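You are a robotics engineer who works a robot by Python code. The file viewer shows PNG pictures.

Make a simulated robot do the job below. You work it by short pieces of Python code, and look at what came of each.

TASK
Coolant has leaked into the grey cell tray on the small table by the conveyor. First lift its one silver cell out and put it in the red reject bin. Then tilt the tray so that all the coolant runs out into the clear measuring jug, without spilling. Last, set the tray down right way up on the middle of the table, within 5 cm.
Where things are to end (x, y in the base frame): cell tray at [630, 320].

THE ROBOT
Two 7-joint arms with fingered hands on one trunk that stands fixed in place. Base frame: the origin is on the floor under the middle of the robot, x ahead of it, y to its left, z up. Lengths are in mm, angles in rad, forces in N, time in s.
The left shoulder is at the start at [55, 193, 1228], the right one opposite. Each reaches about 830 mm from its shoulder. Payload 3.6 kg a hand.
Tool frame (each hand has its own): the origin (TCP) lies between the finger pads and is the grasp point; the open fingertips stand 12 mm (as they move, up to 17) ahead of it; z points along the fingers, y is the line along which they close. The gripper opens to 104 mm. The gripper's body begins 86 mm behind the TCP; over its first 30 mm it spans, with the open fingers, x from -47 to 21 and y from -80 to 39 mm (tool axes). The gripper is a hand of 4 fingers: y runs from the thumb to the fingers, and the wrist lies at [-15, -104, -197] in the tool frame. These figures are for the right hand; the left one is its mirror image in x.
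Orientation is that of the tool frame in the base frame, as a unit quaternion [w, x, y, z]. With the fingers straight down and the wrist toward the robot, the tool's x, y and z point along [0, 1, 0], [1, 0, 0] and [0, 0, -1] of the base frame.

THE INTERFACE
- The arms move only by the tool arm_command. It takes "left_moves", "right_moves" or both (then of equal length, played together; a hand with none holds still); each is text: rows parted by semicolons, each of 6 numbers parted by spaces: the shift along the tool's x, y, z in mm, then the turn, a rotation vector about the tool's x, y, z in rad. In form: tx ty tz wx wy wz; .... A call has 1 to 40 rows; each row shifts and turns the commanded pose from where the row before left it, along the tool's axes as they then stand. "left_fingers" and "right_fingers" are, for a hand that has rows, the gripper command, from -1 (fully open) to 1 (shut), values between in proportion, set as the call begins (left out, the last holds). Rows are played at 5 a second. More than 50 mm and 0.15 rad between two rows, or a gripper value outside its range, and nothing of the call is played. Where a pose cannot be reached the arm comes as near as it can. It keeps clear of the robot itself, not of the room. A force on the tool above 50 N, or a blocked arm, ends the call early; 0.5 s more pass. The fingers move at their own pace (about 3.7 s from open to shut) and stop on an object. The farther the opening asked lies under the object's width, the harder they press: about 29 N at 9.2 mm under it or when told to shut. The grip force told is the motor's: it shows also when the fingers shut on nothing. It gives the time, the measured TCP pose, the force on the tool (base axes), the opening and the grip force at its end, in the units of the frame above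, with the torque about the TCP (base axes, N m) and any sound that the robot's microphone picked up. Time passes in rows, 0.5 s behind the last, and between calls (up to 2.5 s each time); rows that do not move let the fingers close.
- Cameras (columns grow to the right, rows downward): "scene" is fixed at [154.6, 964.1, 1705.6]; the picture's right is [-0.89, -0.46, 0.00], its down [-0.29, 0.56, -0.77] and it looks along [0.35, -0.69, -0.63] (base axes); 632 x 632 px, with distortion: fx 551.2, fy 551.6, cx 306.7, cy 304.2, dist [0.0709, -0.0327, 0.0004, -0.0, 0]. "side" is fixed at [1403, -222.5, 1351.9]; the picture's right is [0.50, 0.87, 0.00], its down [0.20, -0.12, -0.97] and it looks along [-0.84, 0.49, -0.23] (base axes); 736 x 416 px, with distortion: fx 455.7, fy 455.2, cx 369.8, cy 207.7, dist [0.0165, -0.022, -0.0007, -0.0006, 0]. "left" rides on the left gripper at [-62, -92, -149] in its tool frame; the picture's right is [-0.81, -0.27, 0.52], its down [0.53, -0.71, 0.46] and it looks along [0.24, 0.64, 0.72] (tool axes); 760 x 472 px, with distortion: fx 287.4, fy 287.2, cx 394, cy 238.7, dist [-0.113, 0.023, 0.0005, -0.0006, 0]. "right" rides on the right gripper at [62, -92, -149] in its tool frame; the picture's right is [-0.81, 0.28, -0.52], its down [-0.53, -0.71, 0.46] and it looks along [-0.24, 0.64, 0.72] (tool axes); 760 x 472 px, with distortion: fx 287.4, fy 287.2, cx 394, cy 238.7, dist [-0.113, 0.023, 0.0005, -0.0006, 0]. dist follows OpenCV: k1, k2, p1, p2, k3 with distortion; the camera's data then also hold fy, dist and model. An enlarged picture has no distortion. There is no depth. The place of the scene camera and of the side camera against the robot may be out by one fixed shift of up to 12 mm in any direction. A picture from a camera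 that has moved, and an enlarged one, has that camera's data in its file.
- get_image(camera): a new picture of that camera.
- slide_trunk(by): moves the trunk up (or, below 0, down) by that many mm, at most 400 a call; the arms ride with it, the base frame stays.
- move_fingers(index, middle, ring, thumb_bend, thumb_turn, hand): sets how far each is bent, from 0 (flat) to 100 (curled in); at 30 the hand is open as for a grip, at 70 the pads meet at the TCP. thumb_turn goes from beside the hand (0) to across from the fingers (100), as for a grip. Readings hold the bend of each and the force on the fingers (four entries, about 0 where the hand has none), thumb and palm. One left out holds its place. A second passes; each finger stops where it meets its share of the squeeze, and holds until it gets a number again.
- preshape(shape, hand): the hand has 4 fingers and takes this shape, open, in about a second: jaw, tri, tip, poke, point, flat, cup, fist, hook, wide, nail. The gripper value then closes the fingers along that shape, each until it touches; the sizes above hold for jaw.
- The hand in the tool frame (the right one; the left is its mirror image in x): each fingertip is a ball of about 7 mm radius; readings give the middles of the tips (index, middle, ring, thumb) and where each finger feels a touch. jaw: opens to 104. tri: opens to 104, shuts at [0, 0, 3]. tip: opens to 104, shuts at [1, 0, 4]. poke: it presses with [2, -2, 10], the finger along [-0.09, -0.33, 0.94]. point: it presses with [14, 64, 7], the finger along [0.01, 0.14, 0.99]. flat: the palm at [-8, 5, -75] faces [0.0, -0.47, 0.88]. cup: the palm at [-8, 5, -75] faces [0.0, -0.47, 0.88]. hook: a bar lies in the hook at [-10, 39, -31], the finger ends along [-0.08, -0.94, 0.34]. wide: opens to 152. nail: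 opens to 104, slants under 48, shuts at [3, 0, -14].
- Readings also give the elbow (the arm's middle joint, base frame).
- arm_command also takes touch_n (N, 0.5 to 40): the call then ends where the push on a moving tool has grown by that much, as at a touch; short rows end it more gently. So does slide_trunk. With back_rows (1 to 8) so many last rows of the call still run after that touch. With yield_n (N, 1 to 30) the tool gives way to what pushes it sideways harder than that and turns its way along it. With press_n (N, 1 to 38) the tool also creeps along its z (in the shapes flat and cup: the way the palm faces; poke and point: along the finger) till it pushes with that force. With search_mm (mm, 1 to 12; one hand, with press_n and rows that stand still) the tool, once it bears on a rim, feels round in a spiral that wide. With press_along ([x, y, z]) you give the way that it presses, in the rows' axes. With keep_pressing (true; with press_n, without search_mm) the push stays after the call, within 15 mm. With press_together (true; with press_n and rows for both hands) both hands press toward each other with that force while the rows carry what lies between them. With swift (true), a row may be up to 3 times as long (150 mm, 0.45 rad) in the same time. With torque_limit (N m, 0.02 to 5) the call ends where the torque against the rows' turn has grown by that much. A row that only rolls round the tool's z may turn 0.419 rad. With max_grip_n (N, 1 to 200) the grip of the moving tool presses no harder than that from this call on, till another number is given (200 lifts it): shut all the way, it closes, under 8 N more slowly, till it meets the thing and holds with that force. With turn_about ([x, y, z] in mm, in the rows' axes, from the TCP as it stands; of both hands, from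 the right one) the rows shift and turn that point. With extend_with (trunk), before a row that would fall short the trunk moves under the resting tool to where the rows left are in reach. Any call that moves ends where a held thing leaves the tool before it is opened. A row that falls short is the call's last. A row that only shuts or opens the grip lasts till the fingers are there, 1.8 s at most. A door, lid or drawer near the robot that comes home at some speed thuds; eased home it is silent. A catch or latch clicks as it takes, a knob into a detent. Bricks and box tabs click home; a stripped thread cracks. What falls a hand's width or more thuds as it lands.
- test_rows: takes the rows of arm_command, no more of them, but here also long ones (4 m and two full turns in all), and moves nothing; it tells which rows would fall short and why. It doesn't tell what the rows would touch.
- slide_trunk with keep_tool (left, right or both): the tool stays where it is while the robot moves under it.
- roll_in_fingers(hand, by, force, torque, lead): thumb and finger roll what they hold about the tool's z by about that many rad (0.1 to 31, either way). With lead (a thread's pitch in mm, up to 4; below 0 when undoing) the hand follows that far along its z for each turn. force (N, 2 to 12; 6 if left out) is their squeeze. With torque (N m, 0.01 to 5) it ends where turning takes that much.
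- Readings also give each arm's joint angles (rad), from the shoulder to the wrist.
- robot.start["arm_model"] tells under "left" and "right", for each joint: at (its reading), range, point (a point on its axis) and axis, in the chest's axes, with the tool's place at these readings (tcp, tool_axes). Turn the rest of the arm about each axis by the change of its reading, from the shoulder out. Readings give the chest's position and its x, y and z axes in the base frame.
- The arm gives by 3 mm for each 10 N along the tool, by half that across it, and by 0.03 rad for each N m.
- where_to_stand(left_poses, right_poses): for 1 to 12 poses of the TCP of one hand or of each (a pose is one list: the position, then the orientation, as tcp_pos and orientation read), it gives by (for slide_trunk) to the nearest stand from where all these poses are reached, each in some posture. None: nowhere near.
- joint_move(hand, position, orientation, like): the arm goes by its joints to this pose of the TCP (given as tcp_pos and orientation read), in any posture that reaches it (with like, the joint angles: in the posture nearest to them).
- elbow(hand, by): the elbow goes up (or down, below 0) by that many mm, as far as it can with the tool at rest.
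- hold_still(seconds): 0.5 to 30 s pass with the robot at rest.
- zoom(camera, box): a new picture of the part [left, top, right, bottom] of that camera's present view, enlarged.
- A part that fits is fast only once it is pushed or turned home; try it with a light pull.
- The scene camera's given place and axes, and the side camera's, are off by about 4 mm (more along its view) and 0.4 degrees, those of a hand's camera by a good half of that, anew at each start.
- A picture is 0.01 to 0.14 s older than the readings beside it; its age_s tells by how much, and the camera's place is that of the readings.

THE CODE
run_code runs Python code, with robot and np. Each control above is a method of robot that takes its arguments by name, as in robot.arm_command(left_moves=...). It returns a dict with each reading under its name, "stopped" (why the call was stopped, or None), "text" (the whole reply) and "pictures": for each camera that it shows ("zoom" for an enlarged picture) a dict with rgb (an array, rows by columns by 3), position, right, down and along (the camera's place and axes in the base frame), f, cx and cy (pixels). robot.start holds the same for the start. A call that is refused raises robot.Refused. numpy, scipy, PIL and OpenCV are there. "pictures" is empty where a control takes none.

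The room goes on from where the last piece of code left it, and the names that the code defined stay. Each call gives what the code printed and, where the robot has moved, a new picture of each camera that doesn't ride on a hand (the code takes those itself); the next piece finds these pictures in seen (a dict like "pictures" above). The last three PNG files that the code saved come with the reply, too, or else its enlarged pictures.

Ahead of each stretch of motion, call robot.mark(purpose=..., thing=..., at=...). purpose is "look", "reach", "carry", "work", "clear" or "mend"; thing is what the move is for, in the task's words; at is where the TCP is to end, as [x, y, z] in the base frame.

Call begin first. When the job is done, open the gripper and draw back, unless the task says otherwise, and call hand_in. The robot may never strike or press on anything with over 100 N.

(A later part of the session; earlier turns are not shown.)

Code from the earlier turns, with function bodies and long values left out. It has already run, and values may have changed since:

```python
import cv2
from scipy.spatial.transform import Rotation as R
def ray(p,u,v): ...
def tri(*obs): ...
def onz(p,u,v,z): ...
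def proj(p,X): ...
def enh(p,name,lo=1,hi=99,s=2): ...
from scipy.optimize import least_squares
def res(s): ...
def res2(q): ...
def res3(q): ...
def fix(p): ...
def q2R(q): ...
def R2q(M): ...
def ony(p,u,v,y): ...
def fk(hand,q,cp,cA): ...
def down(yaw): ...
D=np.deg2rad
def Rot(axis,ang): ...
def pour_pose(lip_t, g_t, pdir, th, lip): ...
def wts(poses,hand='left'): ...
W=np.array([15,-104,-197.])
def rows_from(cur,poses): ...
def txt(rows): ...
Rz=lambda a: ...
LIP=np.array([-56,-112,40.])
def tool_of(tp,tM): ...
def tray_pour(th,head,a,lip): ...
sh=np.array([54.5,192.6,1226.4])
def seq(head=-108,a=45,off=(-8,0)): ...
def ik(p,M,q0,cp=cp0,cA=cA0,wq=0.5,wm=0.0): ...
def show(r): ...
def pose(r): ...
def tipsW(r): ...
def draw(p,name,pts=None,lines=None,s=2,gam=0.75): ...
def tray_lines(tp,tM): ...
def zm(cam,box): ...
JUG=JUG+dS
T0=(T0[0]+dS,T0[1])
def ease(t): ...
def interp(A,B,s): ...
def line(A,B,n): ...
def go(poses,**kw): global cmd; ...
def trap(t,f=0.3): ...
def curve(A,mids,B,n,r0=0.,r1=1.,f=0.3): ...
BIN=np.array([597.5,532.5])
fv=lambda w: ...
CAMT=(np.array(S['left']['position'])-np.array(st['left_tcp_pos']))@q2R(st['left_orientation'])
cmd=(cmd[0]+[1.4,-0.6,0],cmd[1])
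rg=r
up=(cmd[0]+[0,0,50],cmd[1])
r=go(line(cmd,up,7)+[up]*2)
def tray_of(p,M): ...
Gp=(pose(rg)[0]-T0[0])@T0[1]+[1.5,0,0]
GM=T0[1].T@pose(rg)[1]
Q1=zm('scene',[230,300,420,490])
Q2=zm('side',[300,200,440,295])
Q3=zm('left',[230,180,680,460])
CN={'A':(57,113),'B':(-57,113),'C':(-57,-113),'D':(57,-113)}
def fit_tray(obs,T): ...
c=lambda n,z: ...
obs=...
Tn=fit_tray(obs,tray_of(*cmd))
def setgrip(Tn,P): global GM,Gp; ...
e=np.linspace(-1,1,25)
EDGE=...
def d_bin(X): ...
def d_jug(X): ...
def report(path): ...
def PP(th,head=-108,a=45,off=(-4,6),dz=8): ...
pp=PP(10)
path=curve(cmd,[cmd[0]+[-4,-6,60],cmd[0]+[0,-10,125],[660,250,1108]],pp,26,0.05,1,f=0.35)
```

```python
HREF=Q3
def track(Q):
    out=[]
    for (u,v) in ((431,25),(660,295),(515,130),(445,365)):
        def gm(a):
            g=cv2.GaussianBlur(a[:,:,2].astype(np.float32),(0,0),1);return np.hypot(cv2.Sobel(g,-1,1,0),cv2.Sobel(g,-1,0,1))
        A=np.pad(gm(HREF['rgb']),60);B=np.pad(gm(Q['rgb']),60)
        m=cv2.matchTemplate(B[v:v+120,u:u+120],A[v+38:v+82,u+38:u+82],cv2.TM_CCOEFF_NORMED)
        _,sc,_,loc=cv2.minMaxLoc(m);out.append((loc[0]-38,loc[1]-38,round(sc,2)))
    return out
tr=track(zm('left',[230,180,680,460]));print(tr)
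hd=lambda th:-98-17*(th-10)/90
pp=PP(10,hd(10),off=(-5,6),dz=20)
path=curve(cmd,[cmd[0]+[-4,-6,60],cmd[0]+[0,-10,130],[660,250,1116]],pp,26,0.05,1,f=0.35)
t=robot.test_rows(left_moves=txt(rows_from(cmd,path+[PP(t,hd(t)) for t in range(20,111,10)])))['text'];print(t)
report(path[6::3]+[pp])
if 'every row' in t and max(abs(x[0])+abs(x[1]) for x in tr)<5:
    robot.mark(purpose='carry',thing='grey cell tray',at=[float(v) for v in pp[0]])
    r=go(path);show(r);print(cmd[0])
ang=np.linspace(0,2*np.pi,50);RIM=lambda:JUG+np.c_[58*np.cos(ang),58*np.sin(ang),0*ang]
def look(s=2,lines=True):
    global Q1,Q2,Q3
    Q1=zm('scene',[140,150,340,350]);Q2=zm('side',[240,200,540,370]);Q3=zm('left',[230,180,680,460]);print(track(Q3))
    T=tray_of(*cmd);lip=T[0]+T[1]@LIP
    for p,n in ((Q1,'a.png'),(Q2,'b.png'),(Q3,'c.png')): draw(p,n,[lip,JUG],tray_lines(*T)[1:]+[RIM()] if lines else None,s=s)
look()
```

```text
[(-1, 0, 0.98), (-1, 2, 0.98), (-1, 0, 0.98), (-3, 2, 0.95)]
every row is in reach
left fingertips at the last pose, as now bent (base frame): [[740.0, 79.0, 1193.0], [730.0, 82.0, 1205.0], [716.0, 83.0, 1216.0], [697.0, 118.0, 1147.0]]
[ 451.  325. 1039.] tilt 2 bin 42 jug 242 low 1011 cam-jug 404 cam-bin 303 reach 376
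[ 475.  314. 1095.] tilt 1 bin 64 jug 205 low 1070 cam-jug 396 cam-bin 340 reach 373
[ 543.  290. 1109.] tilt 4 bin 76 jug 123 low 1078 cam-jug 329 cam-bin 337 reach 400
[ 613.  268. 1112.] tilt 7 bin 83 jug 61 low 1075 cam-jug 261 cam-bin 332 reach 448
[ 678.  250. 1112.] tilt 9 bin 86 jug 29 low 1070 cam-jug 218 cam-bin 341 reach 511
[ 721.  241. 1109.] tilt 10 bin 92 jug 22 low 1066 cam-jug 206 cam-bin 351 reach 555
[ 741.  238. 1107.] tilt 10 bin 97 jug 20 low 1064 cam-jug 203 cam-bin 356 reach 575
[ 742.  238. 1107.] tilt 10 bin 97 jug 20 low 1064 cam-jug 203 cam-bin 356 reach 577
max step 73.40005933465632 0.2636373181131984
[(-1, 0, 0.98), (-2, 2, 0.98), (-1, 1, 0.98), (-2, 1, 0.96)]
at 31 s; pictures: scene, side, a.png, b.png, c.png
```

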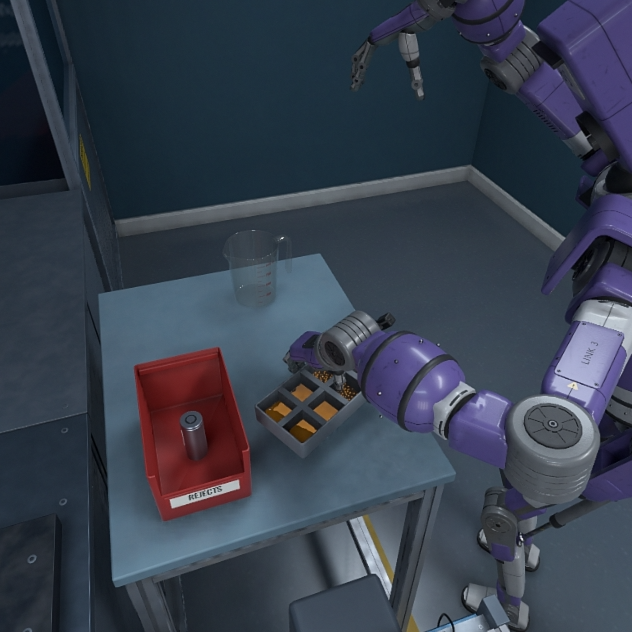

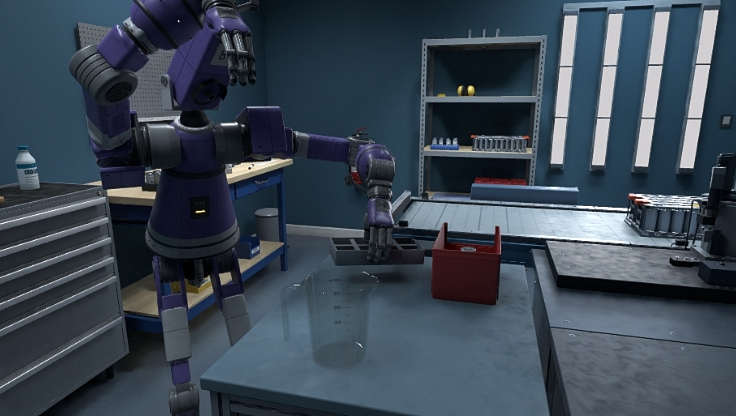

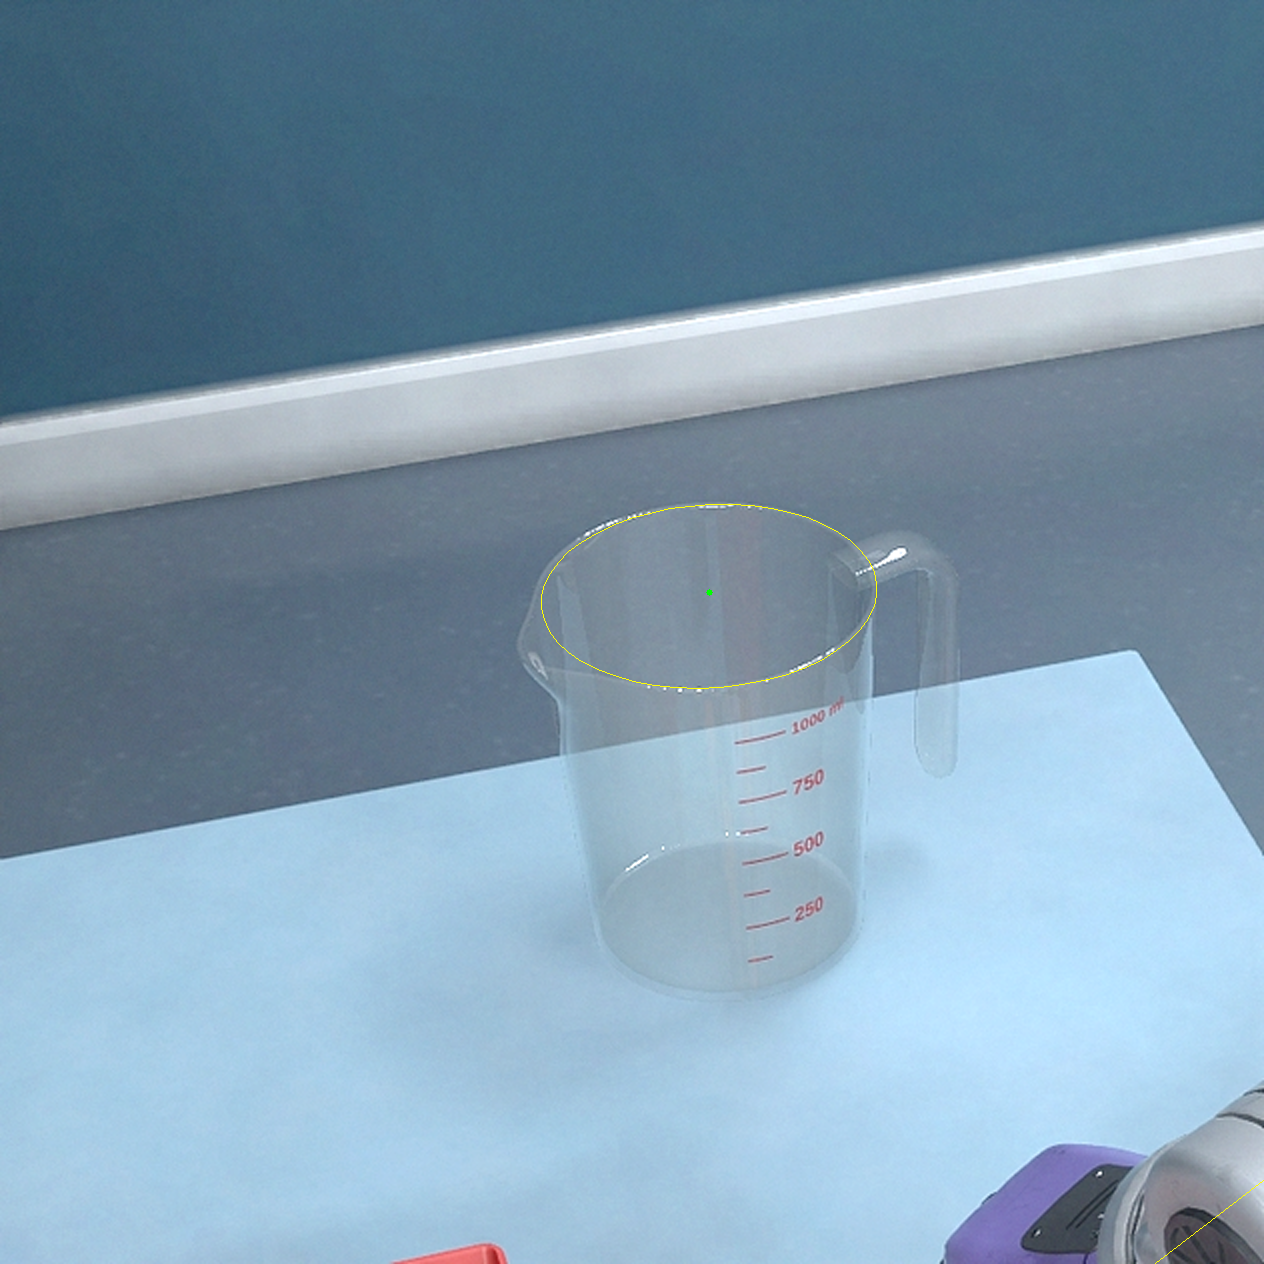

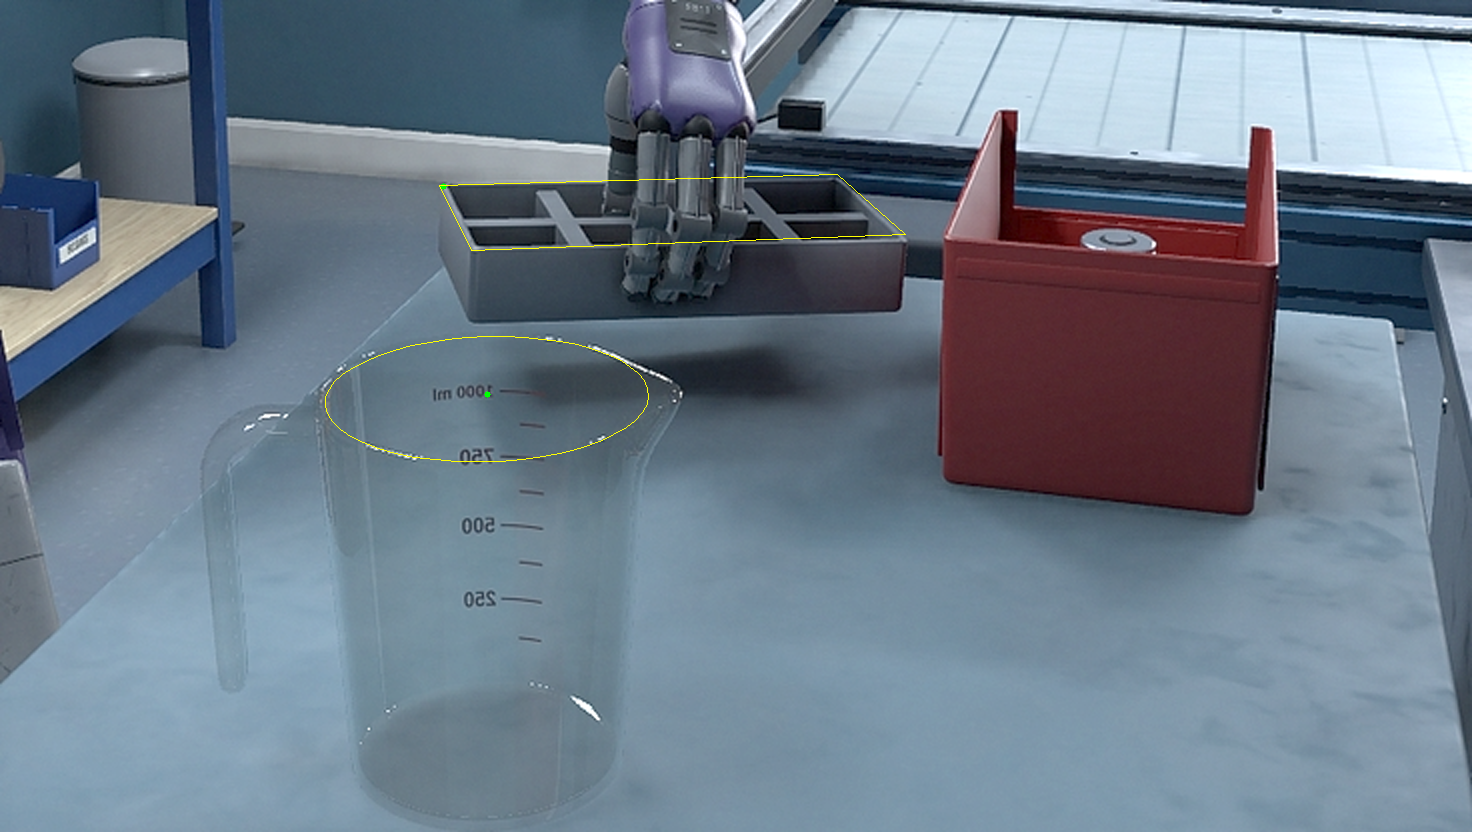

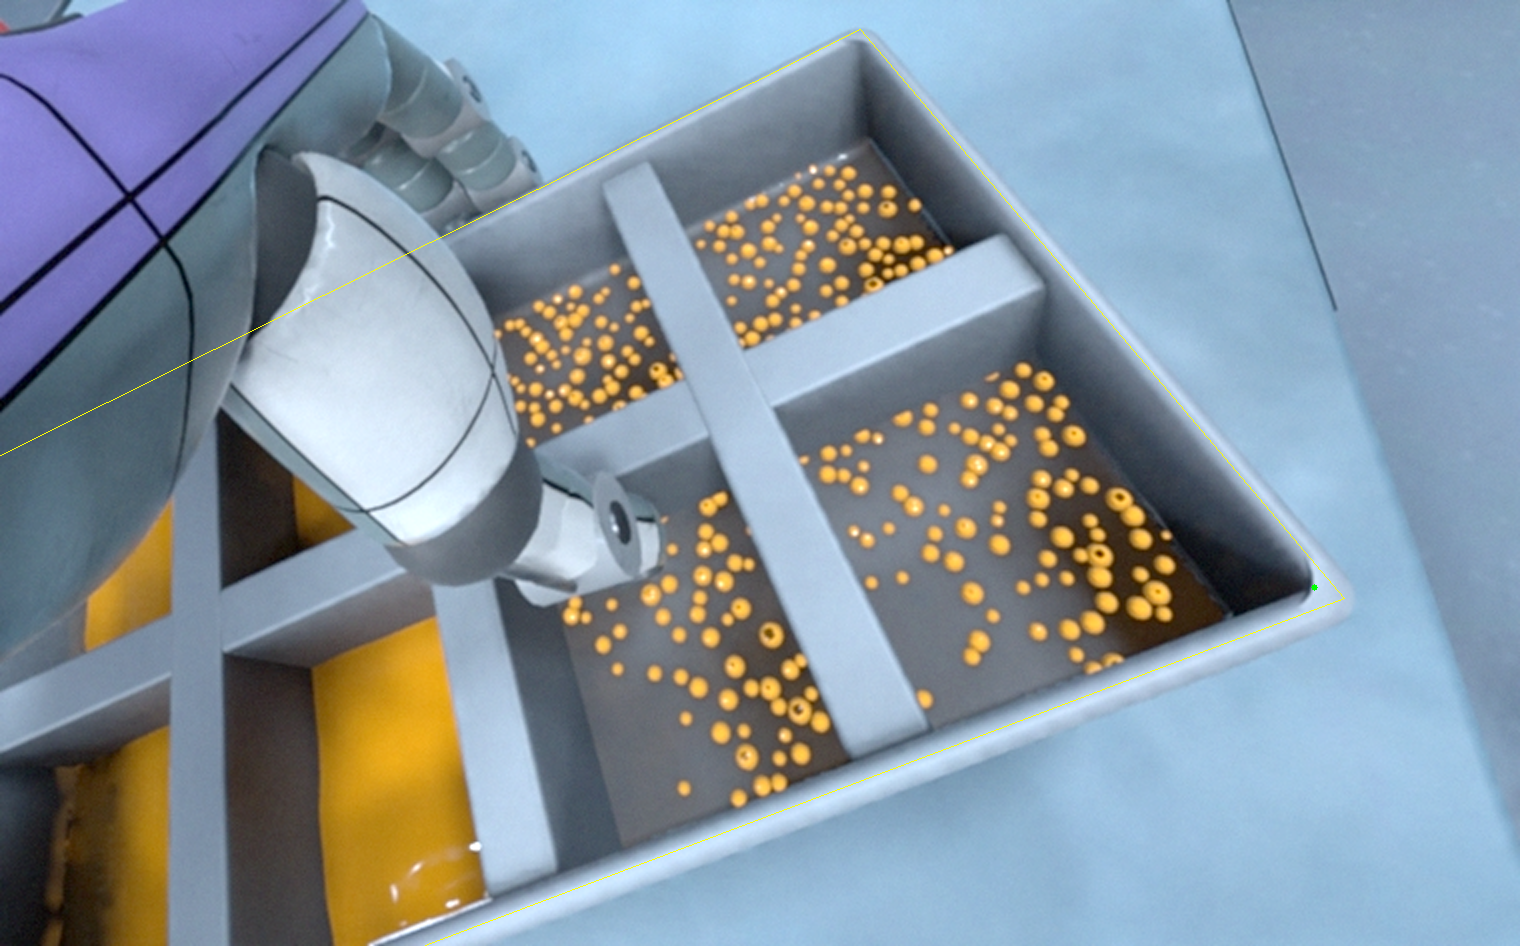

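```python
robot.mark(purpose='carry',thing='grey cell tray',at=[float(v) for v in pp[0]])
r=go(path);show(r);print(cmd[0])
look()
```

```text
stopped None
time 36.9
left_tcp_pos [741.7, 237.7, 1105.6]
left_orientation [0.047, 0.446, 0.893, 0.041]
left_force [-0.1, -0.5, -2.4]
left_moment [0.02, -0.04, -0.01]
left_grip_width 51.3
left_gripper_force 29.1
left_finger forces [16.3, 7.5, 4.1, 0.0, 28.1, 0.0]
left_fingertips [[-5.1, 34.8, 4.8], [11.2, 35.0, 3.9], [27.1, 35.8, 0.4], [-0.7, -39.5, 2.7]]
left_joint angles [1.822, 0.281, -0.871, 0.803, 0.38, -1.447, 0.951]
left_elbow [360.5, 258.1, 1205.0]
chest position [36.0, 0.4, 1237.4]
left_touch [[-5.4, 30.8, 4.9], [10.5, 30.8, 4.1], [26.9, 31.4, -0.3], [-0.1, -34.2, 3.8]]
left joints allow a turn about the tool's z of [1.222, -0.349]
[ 742.286  237.888 1107.246]
[(4, 7, 0.67), (0, 2, 0.95), (0, 1, 0.89), (-1, 1, 0.81)]
at 38 s; pictures: scene, side, a.png, b.png, c.png
```

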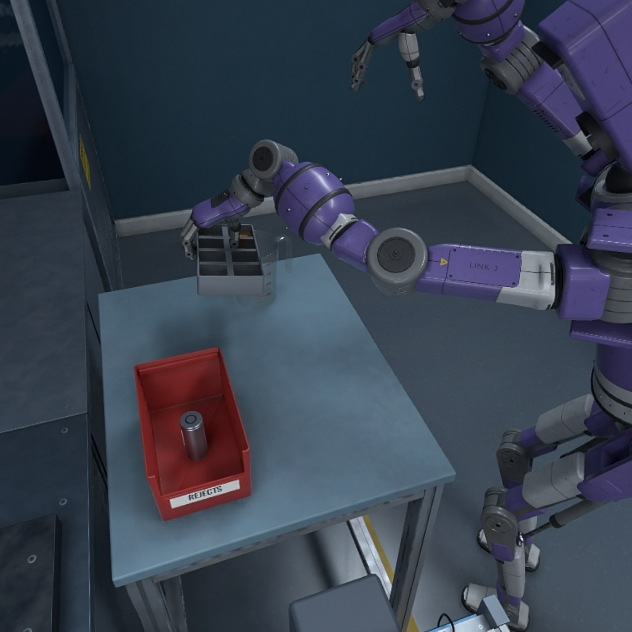

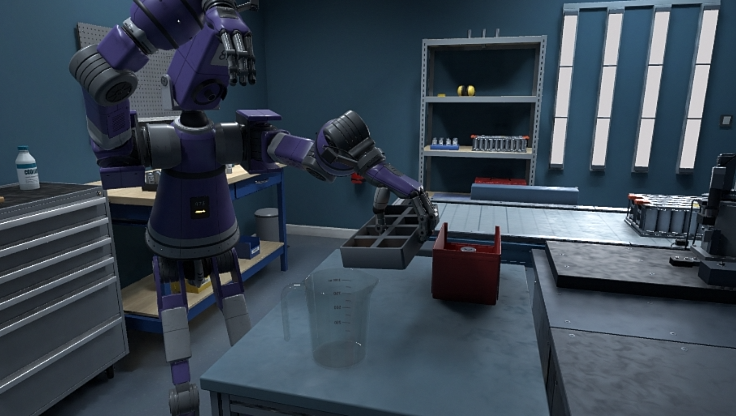

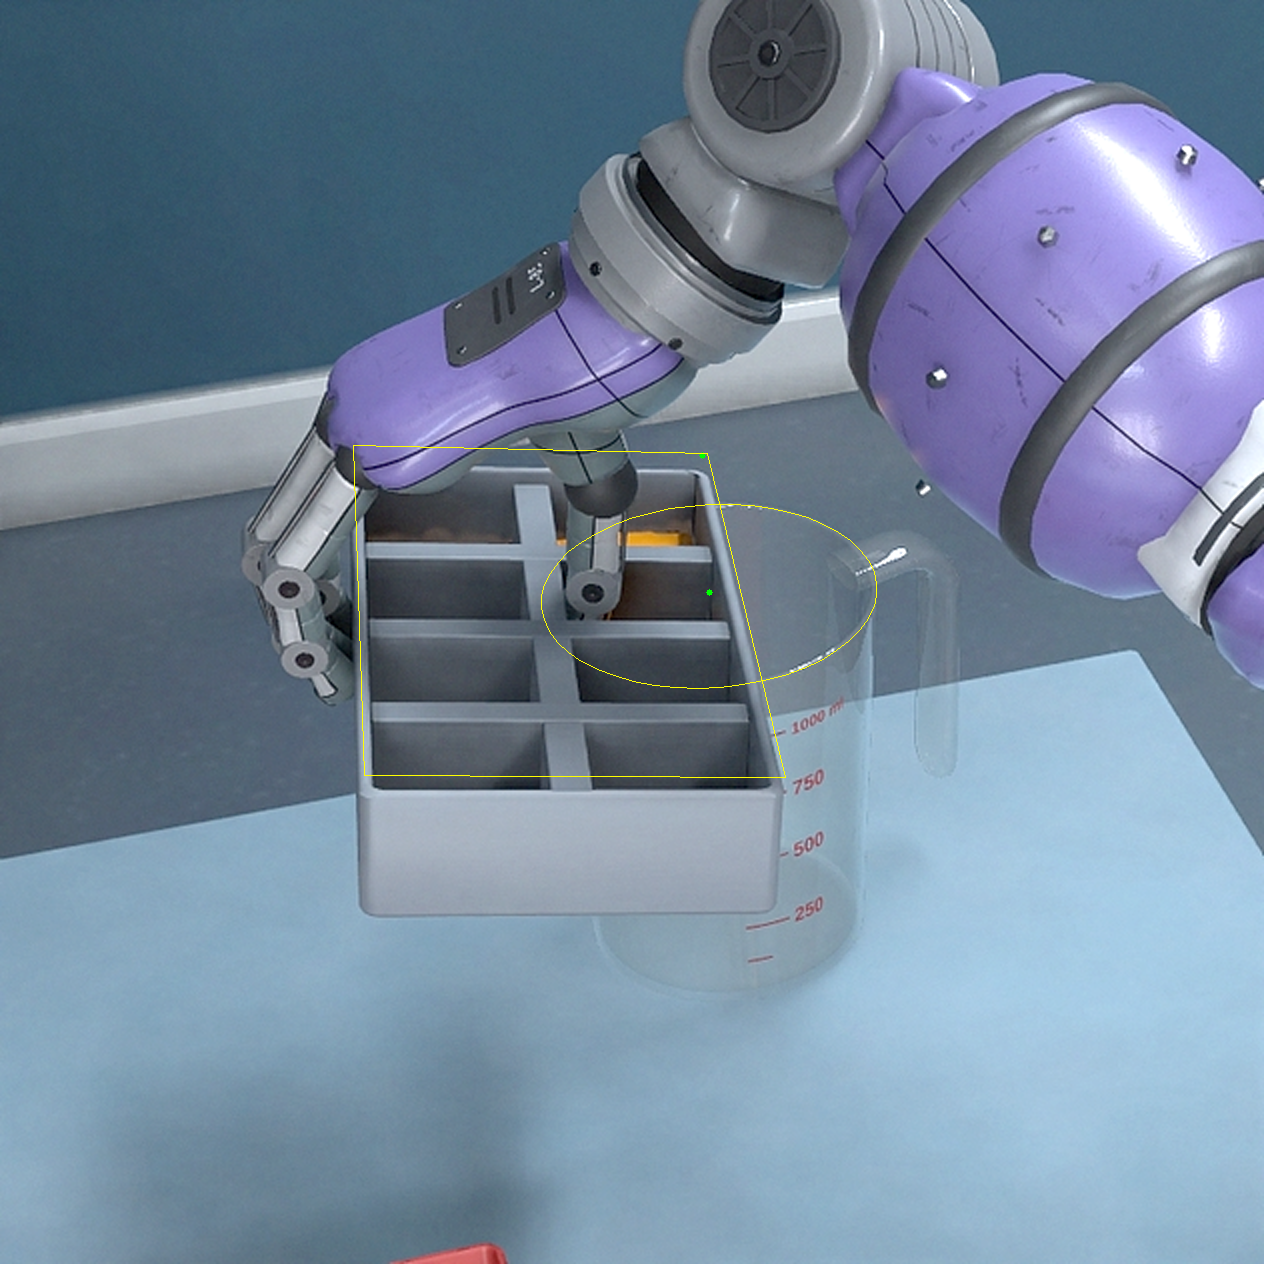

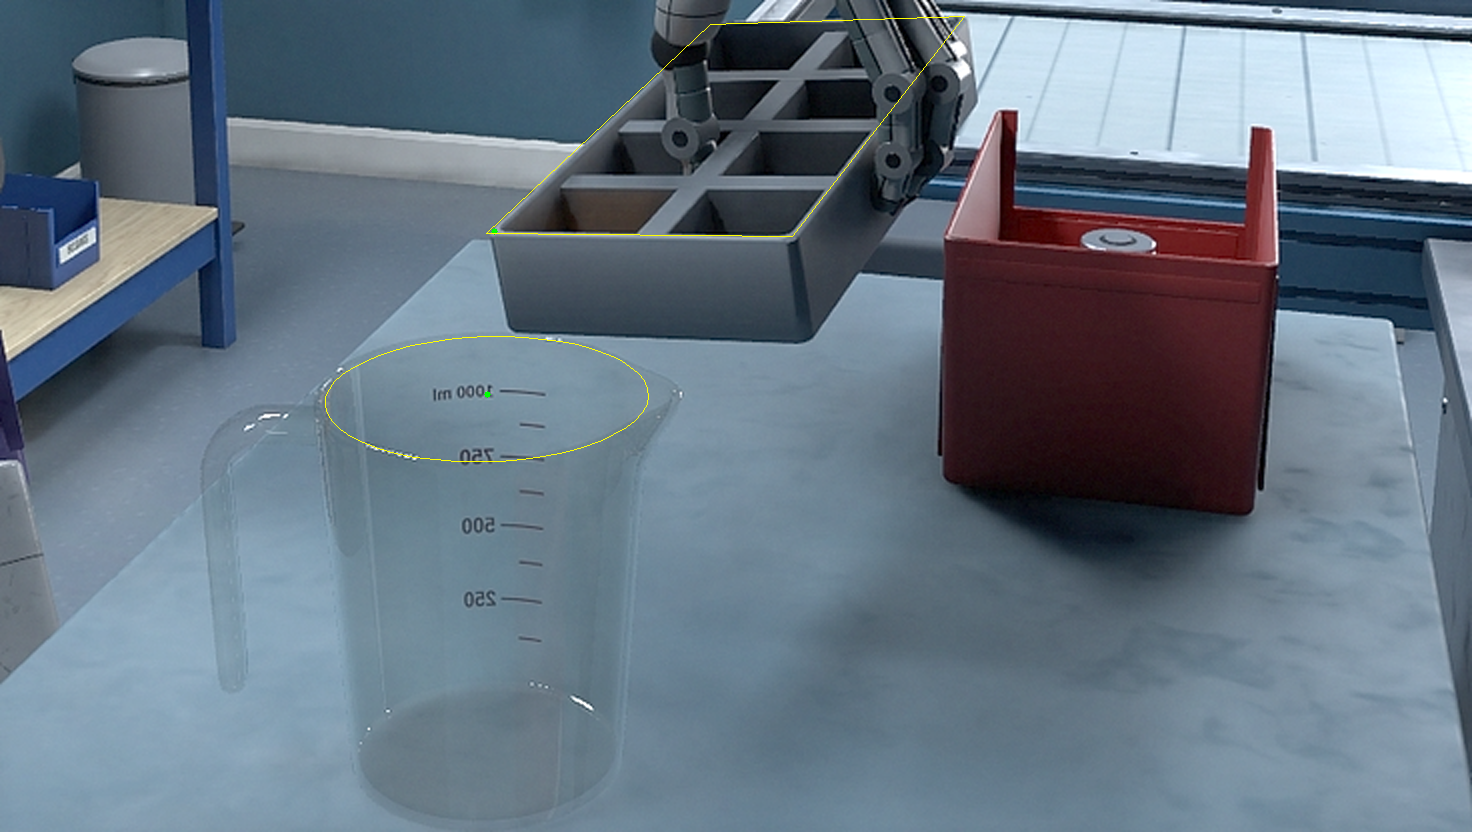

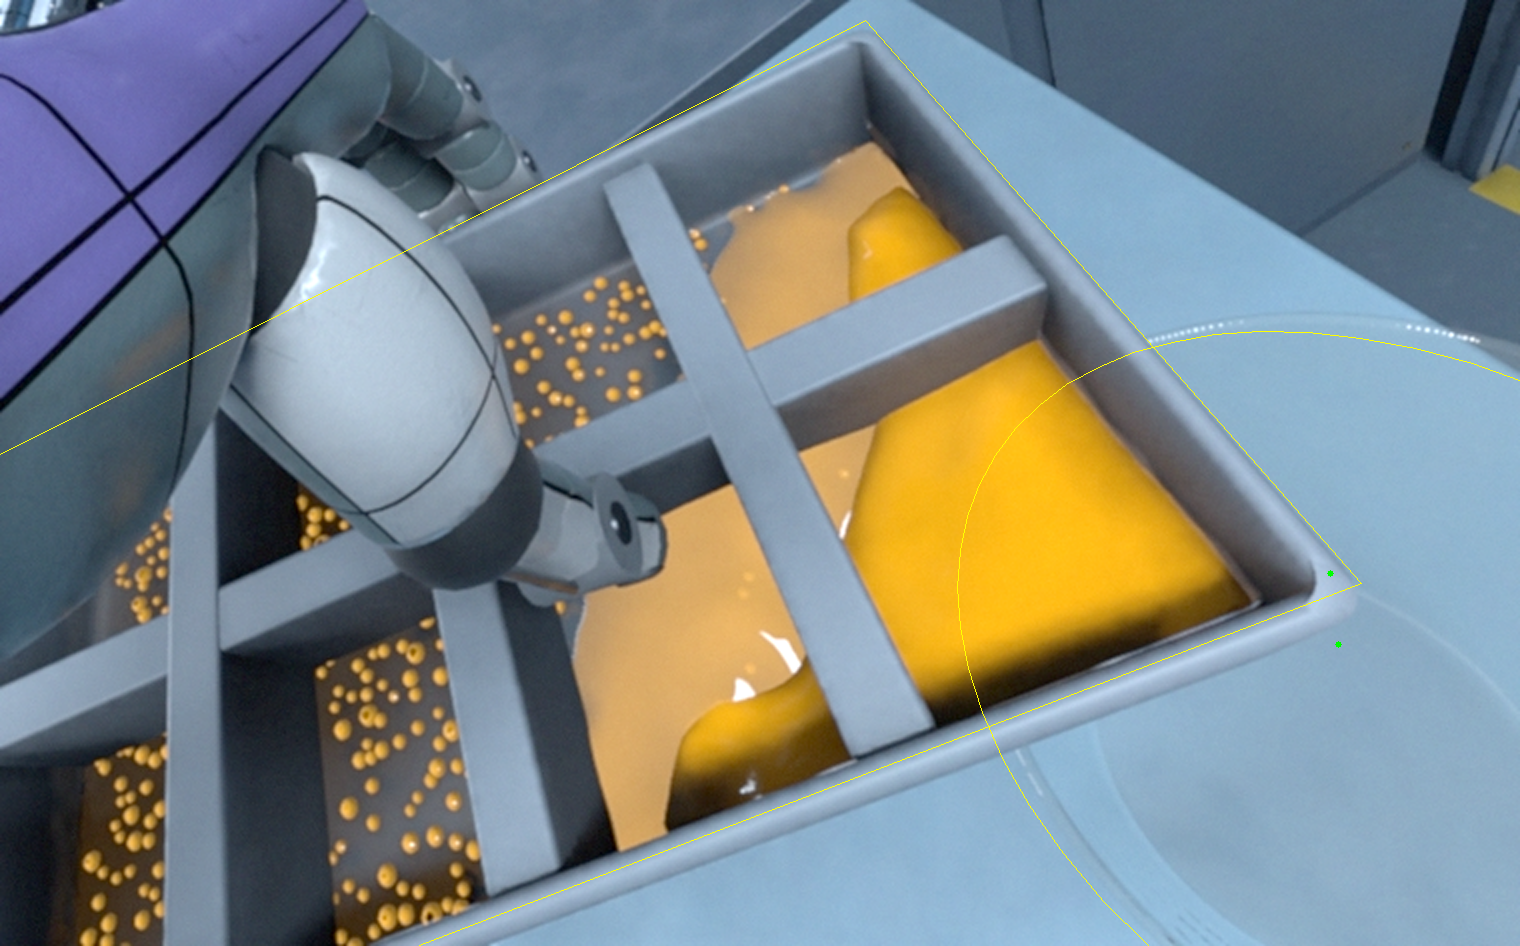

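```python
n=34;path=[]
for i in range(n):
    u=(i+1)/n;s=float(trap(u,0.12));th=10+35*(1.35*s-0.35*s*s)
    k=float(ease(u*2))
    path.append(PP(th,hd(th),off=(-5+2*k,6+3*k),dz=20-10*k))
t=robot.test_rows(left_moves=txt(rows_from(cmd,path)))['text'];print(t)
if 'every row' in t:
    robot.mark(purpose='work',thing='pour the coolant from the tray into the measuring jug',at=[float(v) for v in PP(100,hd(100))[0]])
    r=go(path);show(r);print(cmd[0])
def look(s=2,lines=False):
    global Q1,Q2,Q3
    Q2=zm('side',[220,180,560,380]);Q3=zm('left',[230,180,680,460]);Q1=zm('scene',[140,150,340,350]);print(track(Q3))
    T=tray_of(*cmd);lip=T[0]+T[1]@LIP
    for p,n,k in ((Q1,'a.png',1),(Q2,'b.png',s),(Q3,'c.png',s)): draw(p,n,[lip,JUG],tray_lines(*T)[1:]+[RIM()] if lines else None,s=k)
look()
```

```text
every row is in reach
left fingertips at the last pose, as now bent (base frame): [[785.0, 225.0, 1168.0], [776.0, 237.0, 1174.0], [768.0, 247.0, 1184.0], [722.0, 205.0, 1134.0]]
stopped None
time 47.6
left_tcp_pos [753.0, 214.8, 1156.3]
left_orientation [-0.035, 0.485, 0.811, 0.326]
left_force [0.2, -1.0, -2.1]
left_moment [0.01, -0.07, 0.05]
left_grip_width 50.8
left_gripper_force 29.0
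left_finger forces [16.2, 7.3, 3.8, 0.0, 28.3, 0.0]
left_fingertips [[-6.2, 34.2, 3.7], [11.2, 35.0, 3.9], [27.1, 35.8, 0.4], [-0.7, -39.5, 2.7]]
left_joint angles [1.854, 0.197, -1.154, 0.894, 0.037, -1.471, 0.876]
left_elbow [364.8, 226.1, 1204.4]
chest position [35.9, 0.5, 1237.4]
left_touch [[-5.8, 30.1, 4.1], [11.4, 31.2, 4.1], [26.7, 31.0, 0.1], [0.6, -33.8, 2.6]]
left joints allow a turn about the tool's z of [1.396, -0.349]
[ 752.098  214.663 1156.137]
[(-1, 2, 0.7), (30, 13, 0.48), (0, 1, 0.75), (-1, 1, 0.7)]
at 48 s; pictures: scene, side, a.png, b.png, c.png
```

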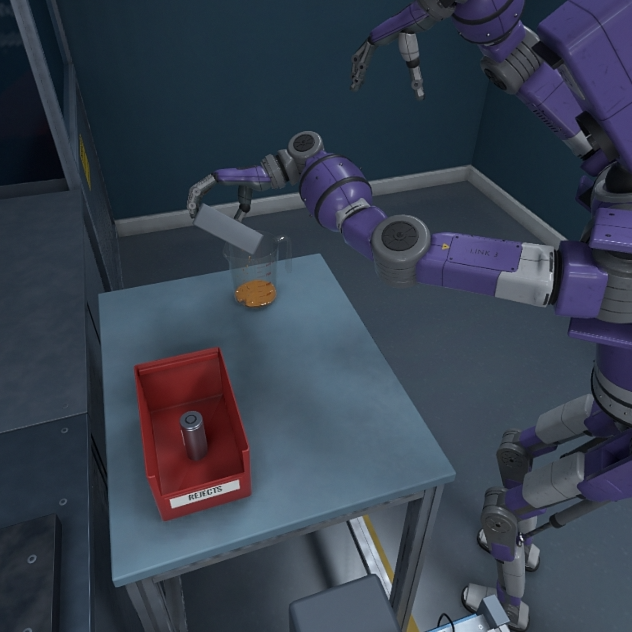

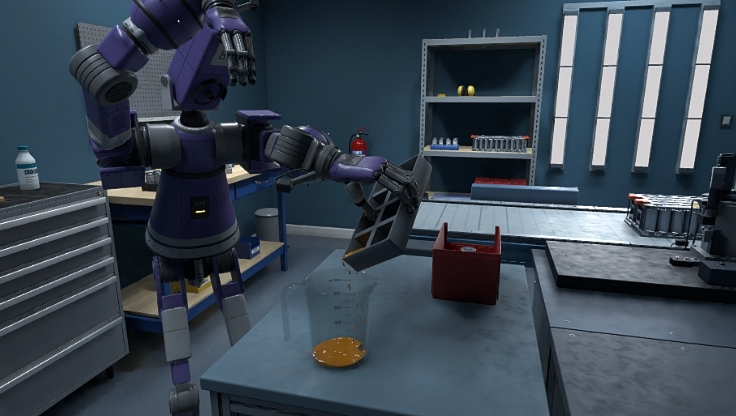

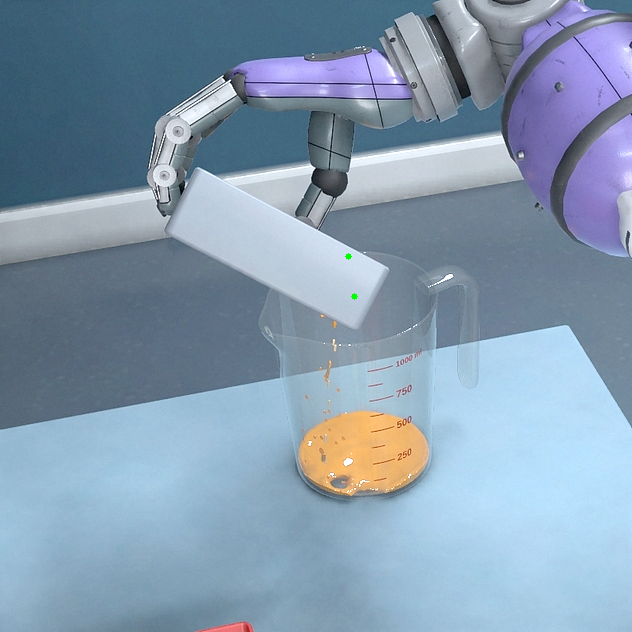

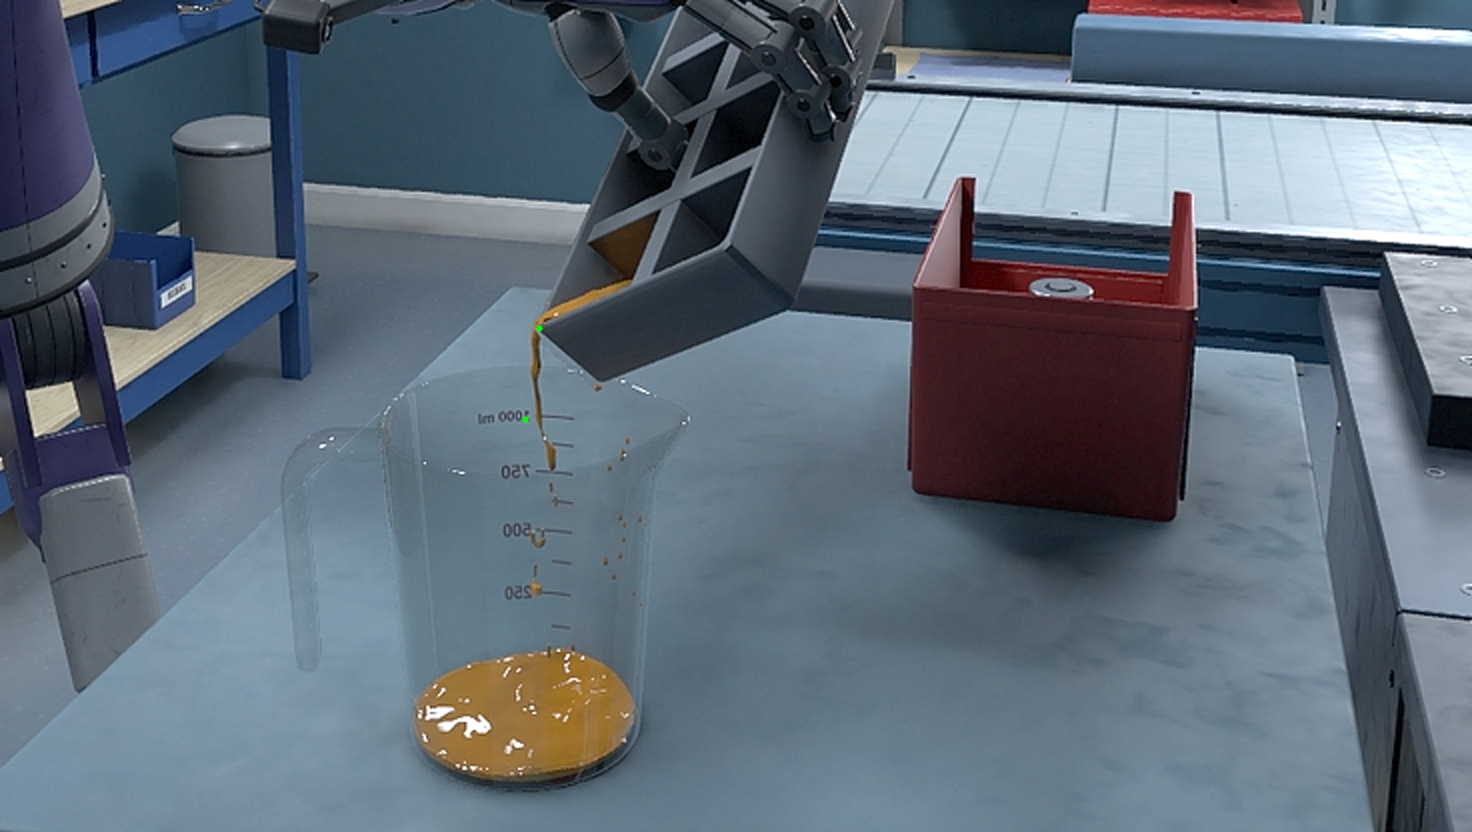

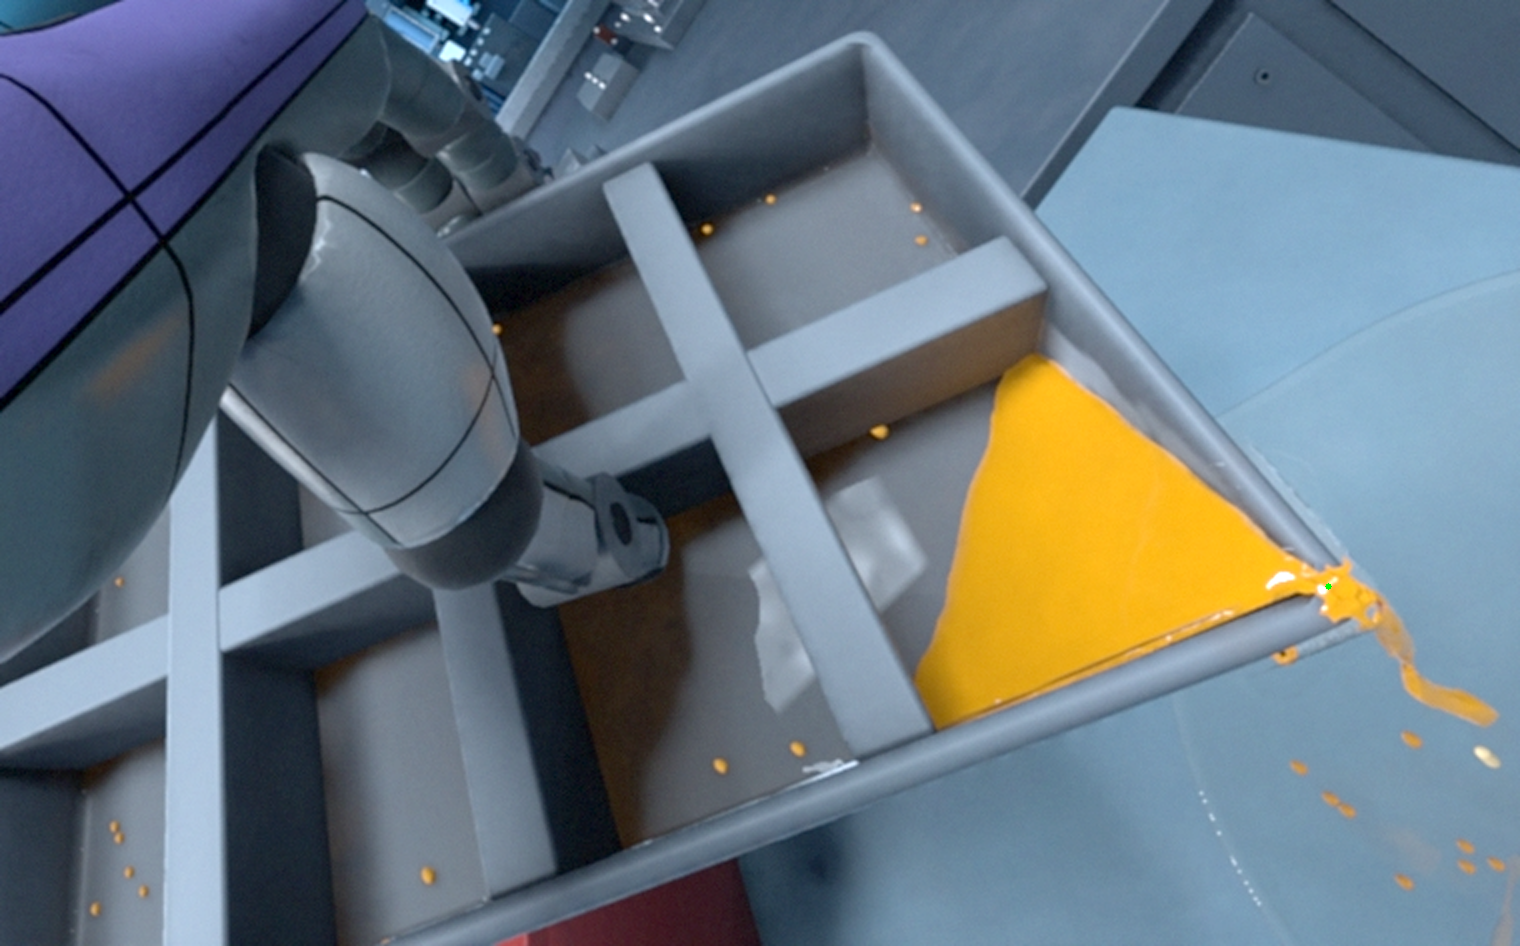

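```python
n=36;path=[]
for i in range(n):
    u=(i+1)/n;s=float(trap(u,0.15));th=45+57*(0.7*s+0.3*s*s)
    k=float(ease(u*3.5))
    path.append(PP(th,hd(th),off=(-3-3*k,9-21*k-2*s),dz=10))
path+=[path[-1]]*4
t=robot.test_rows(left_moves=txt(rows_from(cmd,path)))['text'];print(t);report(path[::6]+path[-1:])
if 'every row' in t:
    r=go(path);show(r);print(cmd[0])
look()
```

```text
every row is in reach
left fingertips at the last pose, as now bent (base frame): [[748.0, 77.0, 1196.0], [738.0, 82.0, 1209.0], [726.0, 83.0, 1221.0], [701.0, 109.0, 1150.0]]
[ 752.  214. 1156.] tilt 45 bin 177 jug 8 low 1052 cam-jug 161 cam-bin 391 reach 566
[ 749.  190. 1163.] tilt 51 bin 199 jug 8 low 1052 cam-jug 149 cam-bin 409 reach 564
[ 747.  170. 1171.] tilt 60 bin 220 jug 8 low 1052 cam-jug 129 cam-bin 418 reach 561
[ 743.  150. 1177.] tilt 71 bin 238 jug 7 low 1051 cam-jug 105 cam-bin 421 reach 558
[ 736.  127. 1178.] tilt 83 bin 253 jug 7 low 1051 cam-jug 80 cam-bin 422 reach 555
[ 726.  100. 1177.] tilt 96 bin 269 jug 7 low 1051 cam-jug 63 cam-bin 419 reach 555
[ 721.   89. 1177.] tilt 102 bin 275 jug 7 low 1051 cam-jug 60 cam-bin 417 reach 555
[ 721.   89. 1177.] tilt 102 bin 275 jug 7 low 1051 cam-jug 60 cam-bin 417 reach 555
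max step 28.595505646725776 0.23680676311975044
stopped None
time 59.3
left_tcp_pos [722.8, 89.7, 1174.9]
left_orientation [-0.091, 0.425, 0.531, 0.727]
left_force [-0.4, 0.1, -2.3]
left_moment [-0.08, -0.04, -0.04]
left_grip_width 50.8
left_gripper_force 28.9
left_finger forces [16.0, 7.3, 3.9, 0.0, 28.6, 0.1]
left_fingertips [[-6.2, 34.2, 3.7], [11.2, 35.0, 3.9], [27.1, 35.8, 0.4], [-0.7, -39.5, 2.7]]
left_joint angles [1.801, 0.051, -1.756, 0.981, -0.538, -1.592, 0.894]
left_elbow [362.9, 179.1, 1170.3]
chest position [35.7, 0.6, 1235.2]
left_mean force [-0.08, -0.03, -1.63]
left_touch [[-5.8, 30.2, 3.8], [10.8, 31.1, 3.7], [27.3, 31.1, 0.3], [-0.9, -34.1, 3.5]]
right_mean force [-0.2, -0.02, 0.33]
left joints allow a turn about the tool's z of [1.92, -0.349]
[ 720.846   89.158 1177.045]
[(-5, 3, 0.58), (38, 14, 0.57), (4, -2, 0.5), (0, -4, 0.6)]
at 60 s; pictures: scene, side, a.png, b.png, c.png
```

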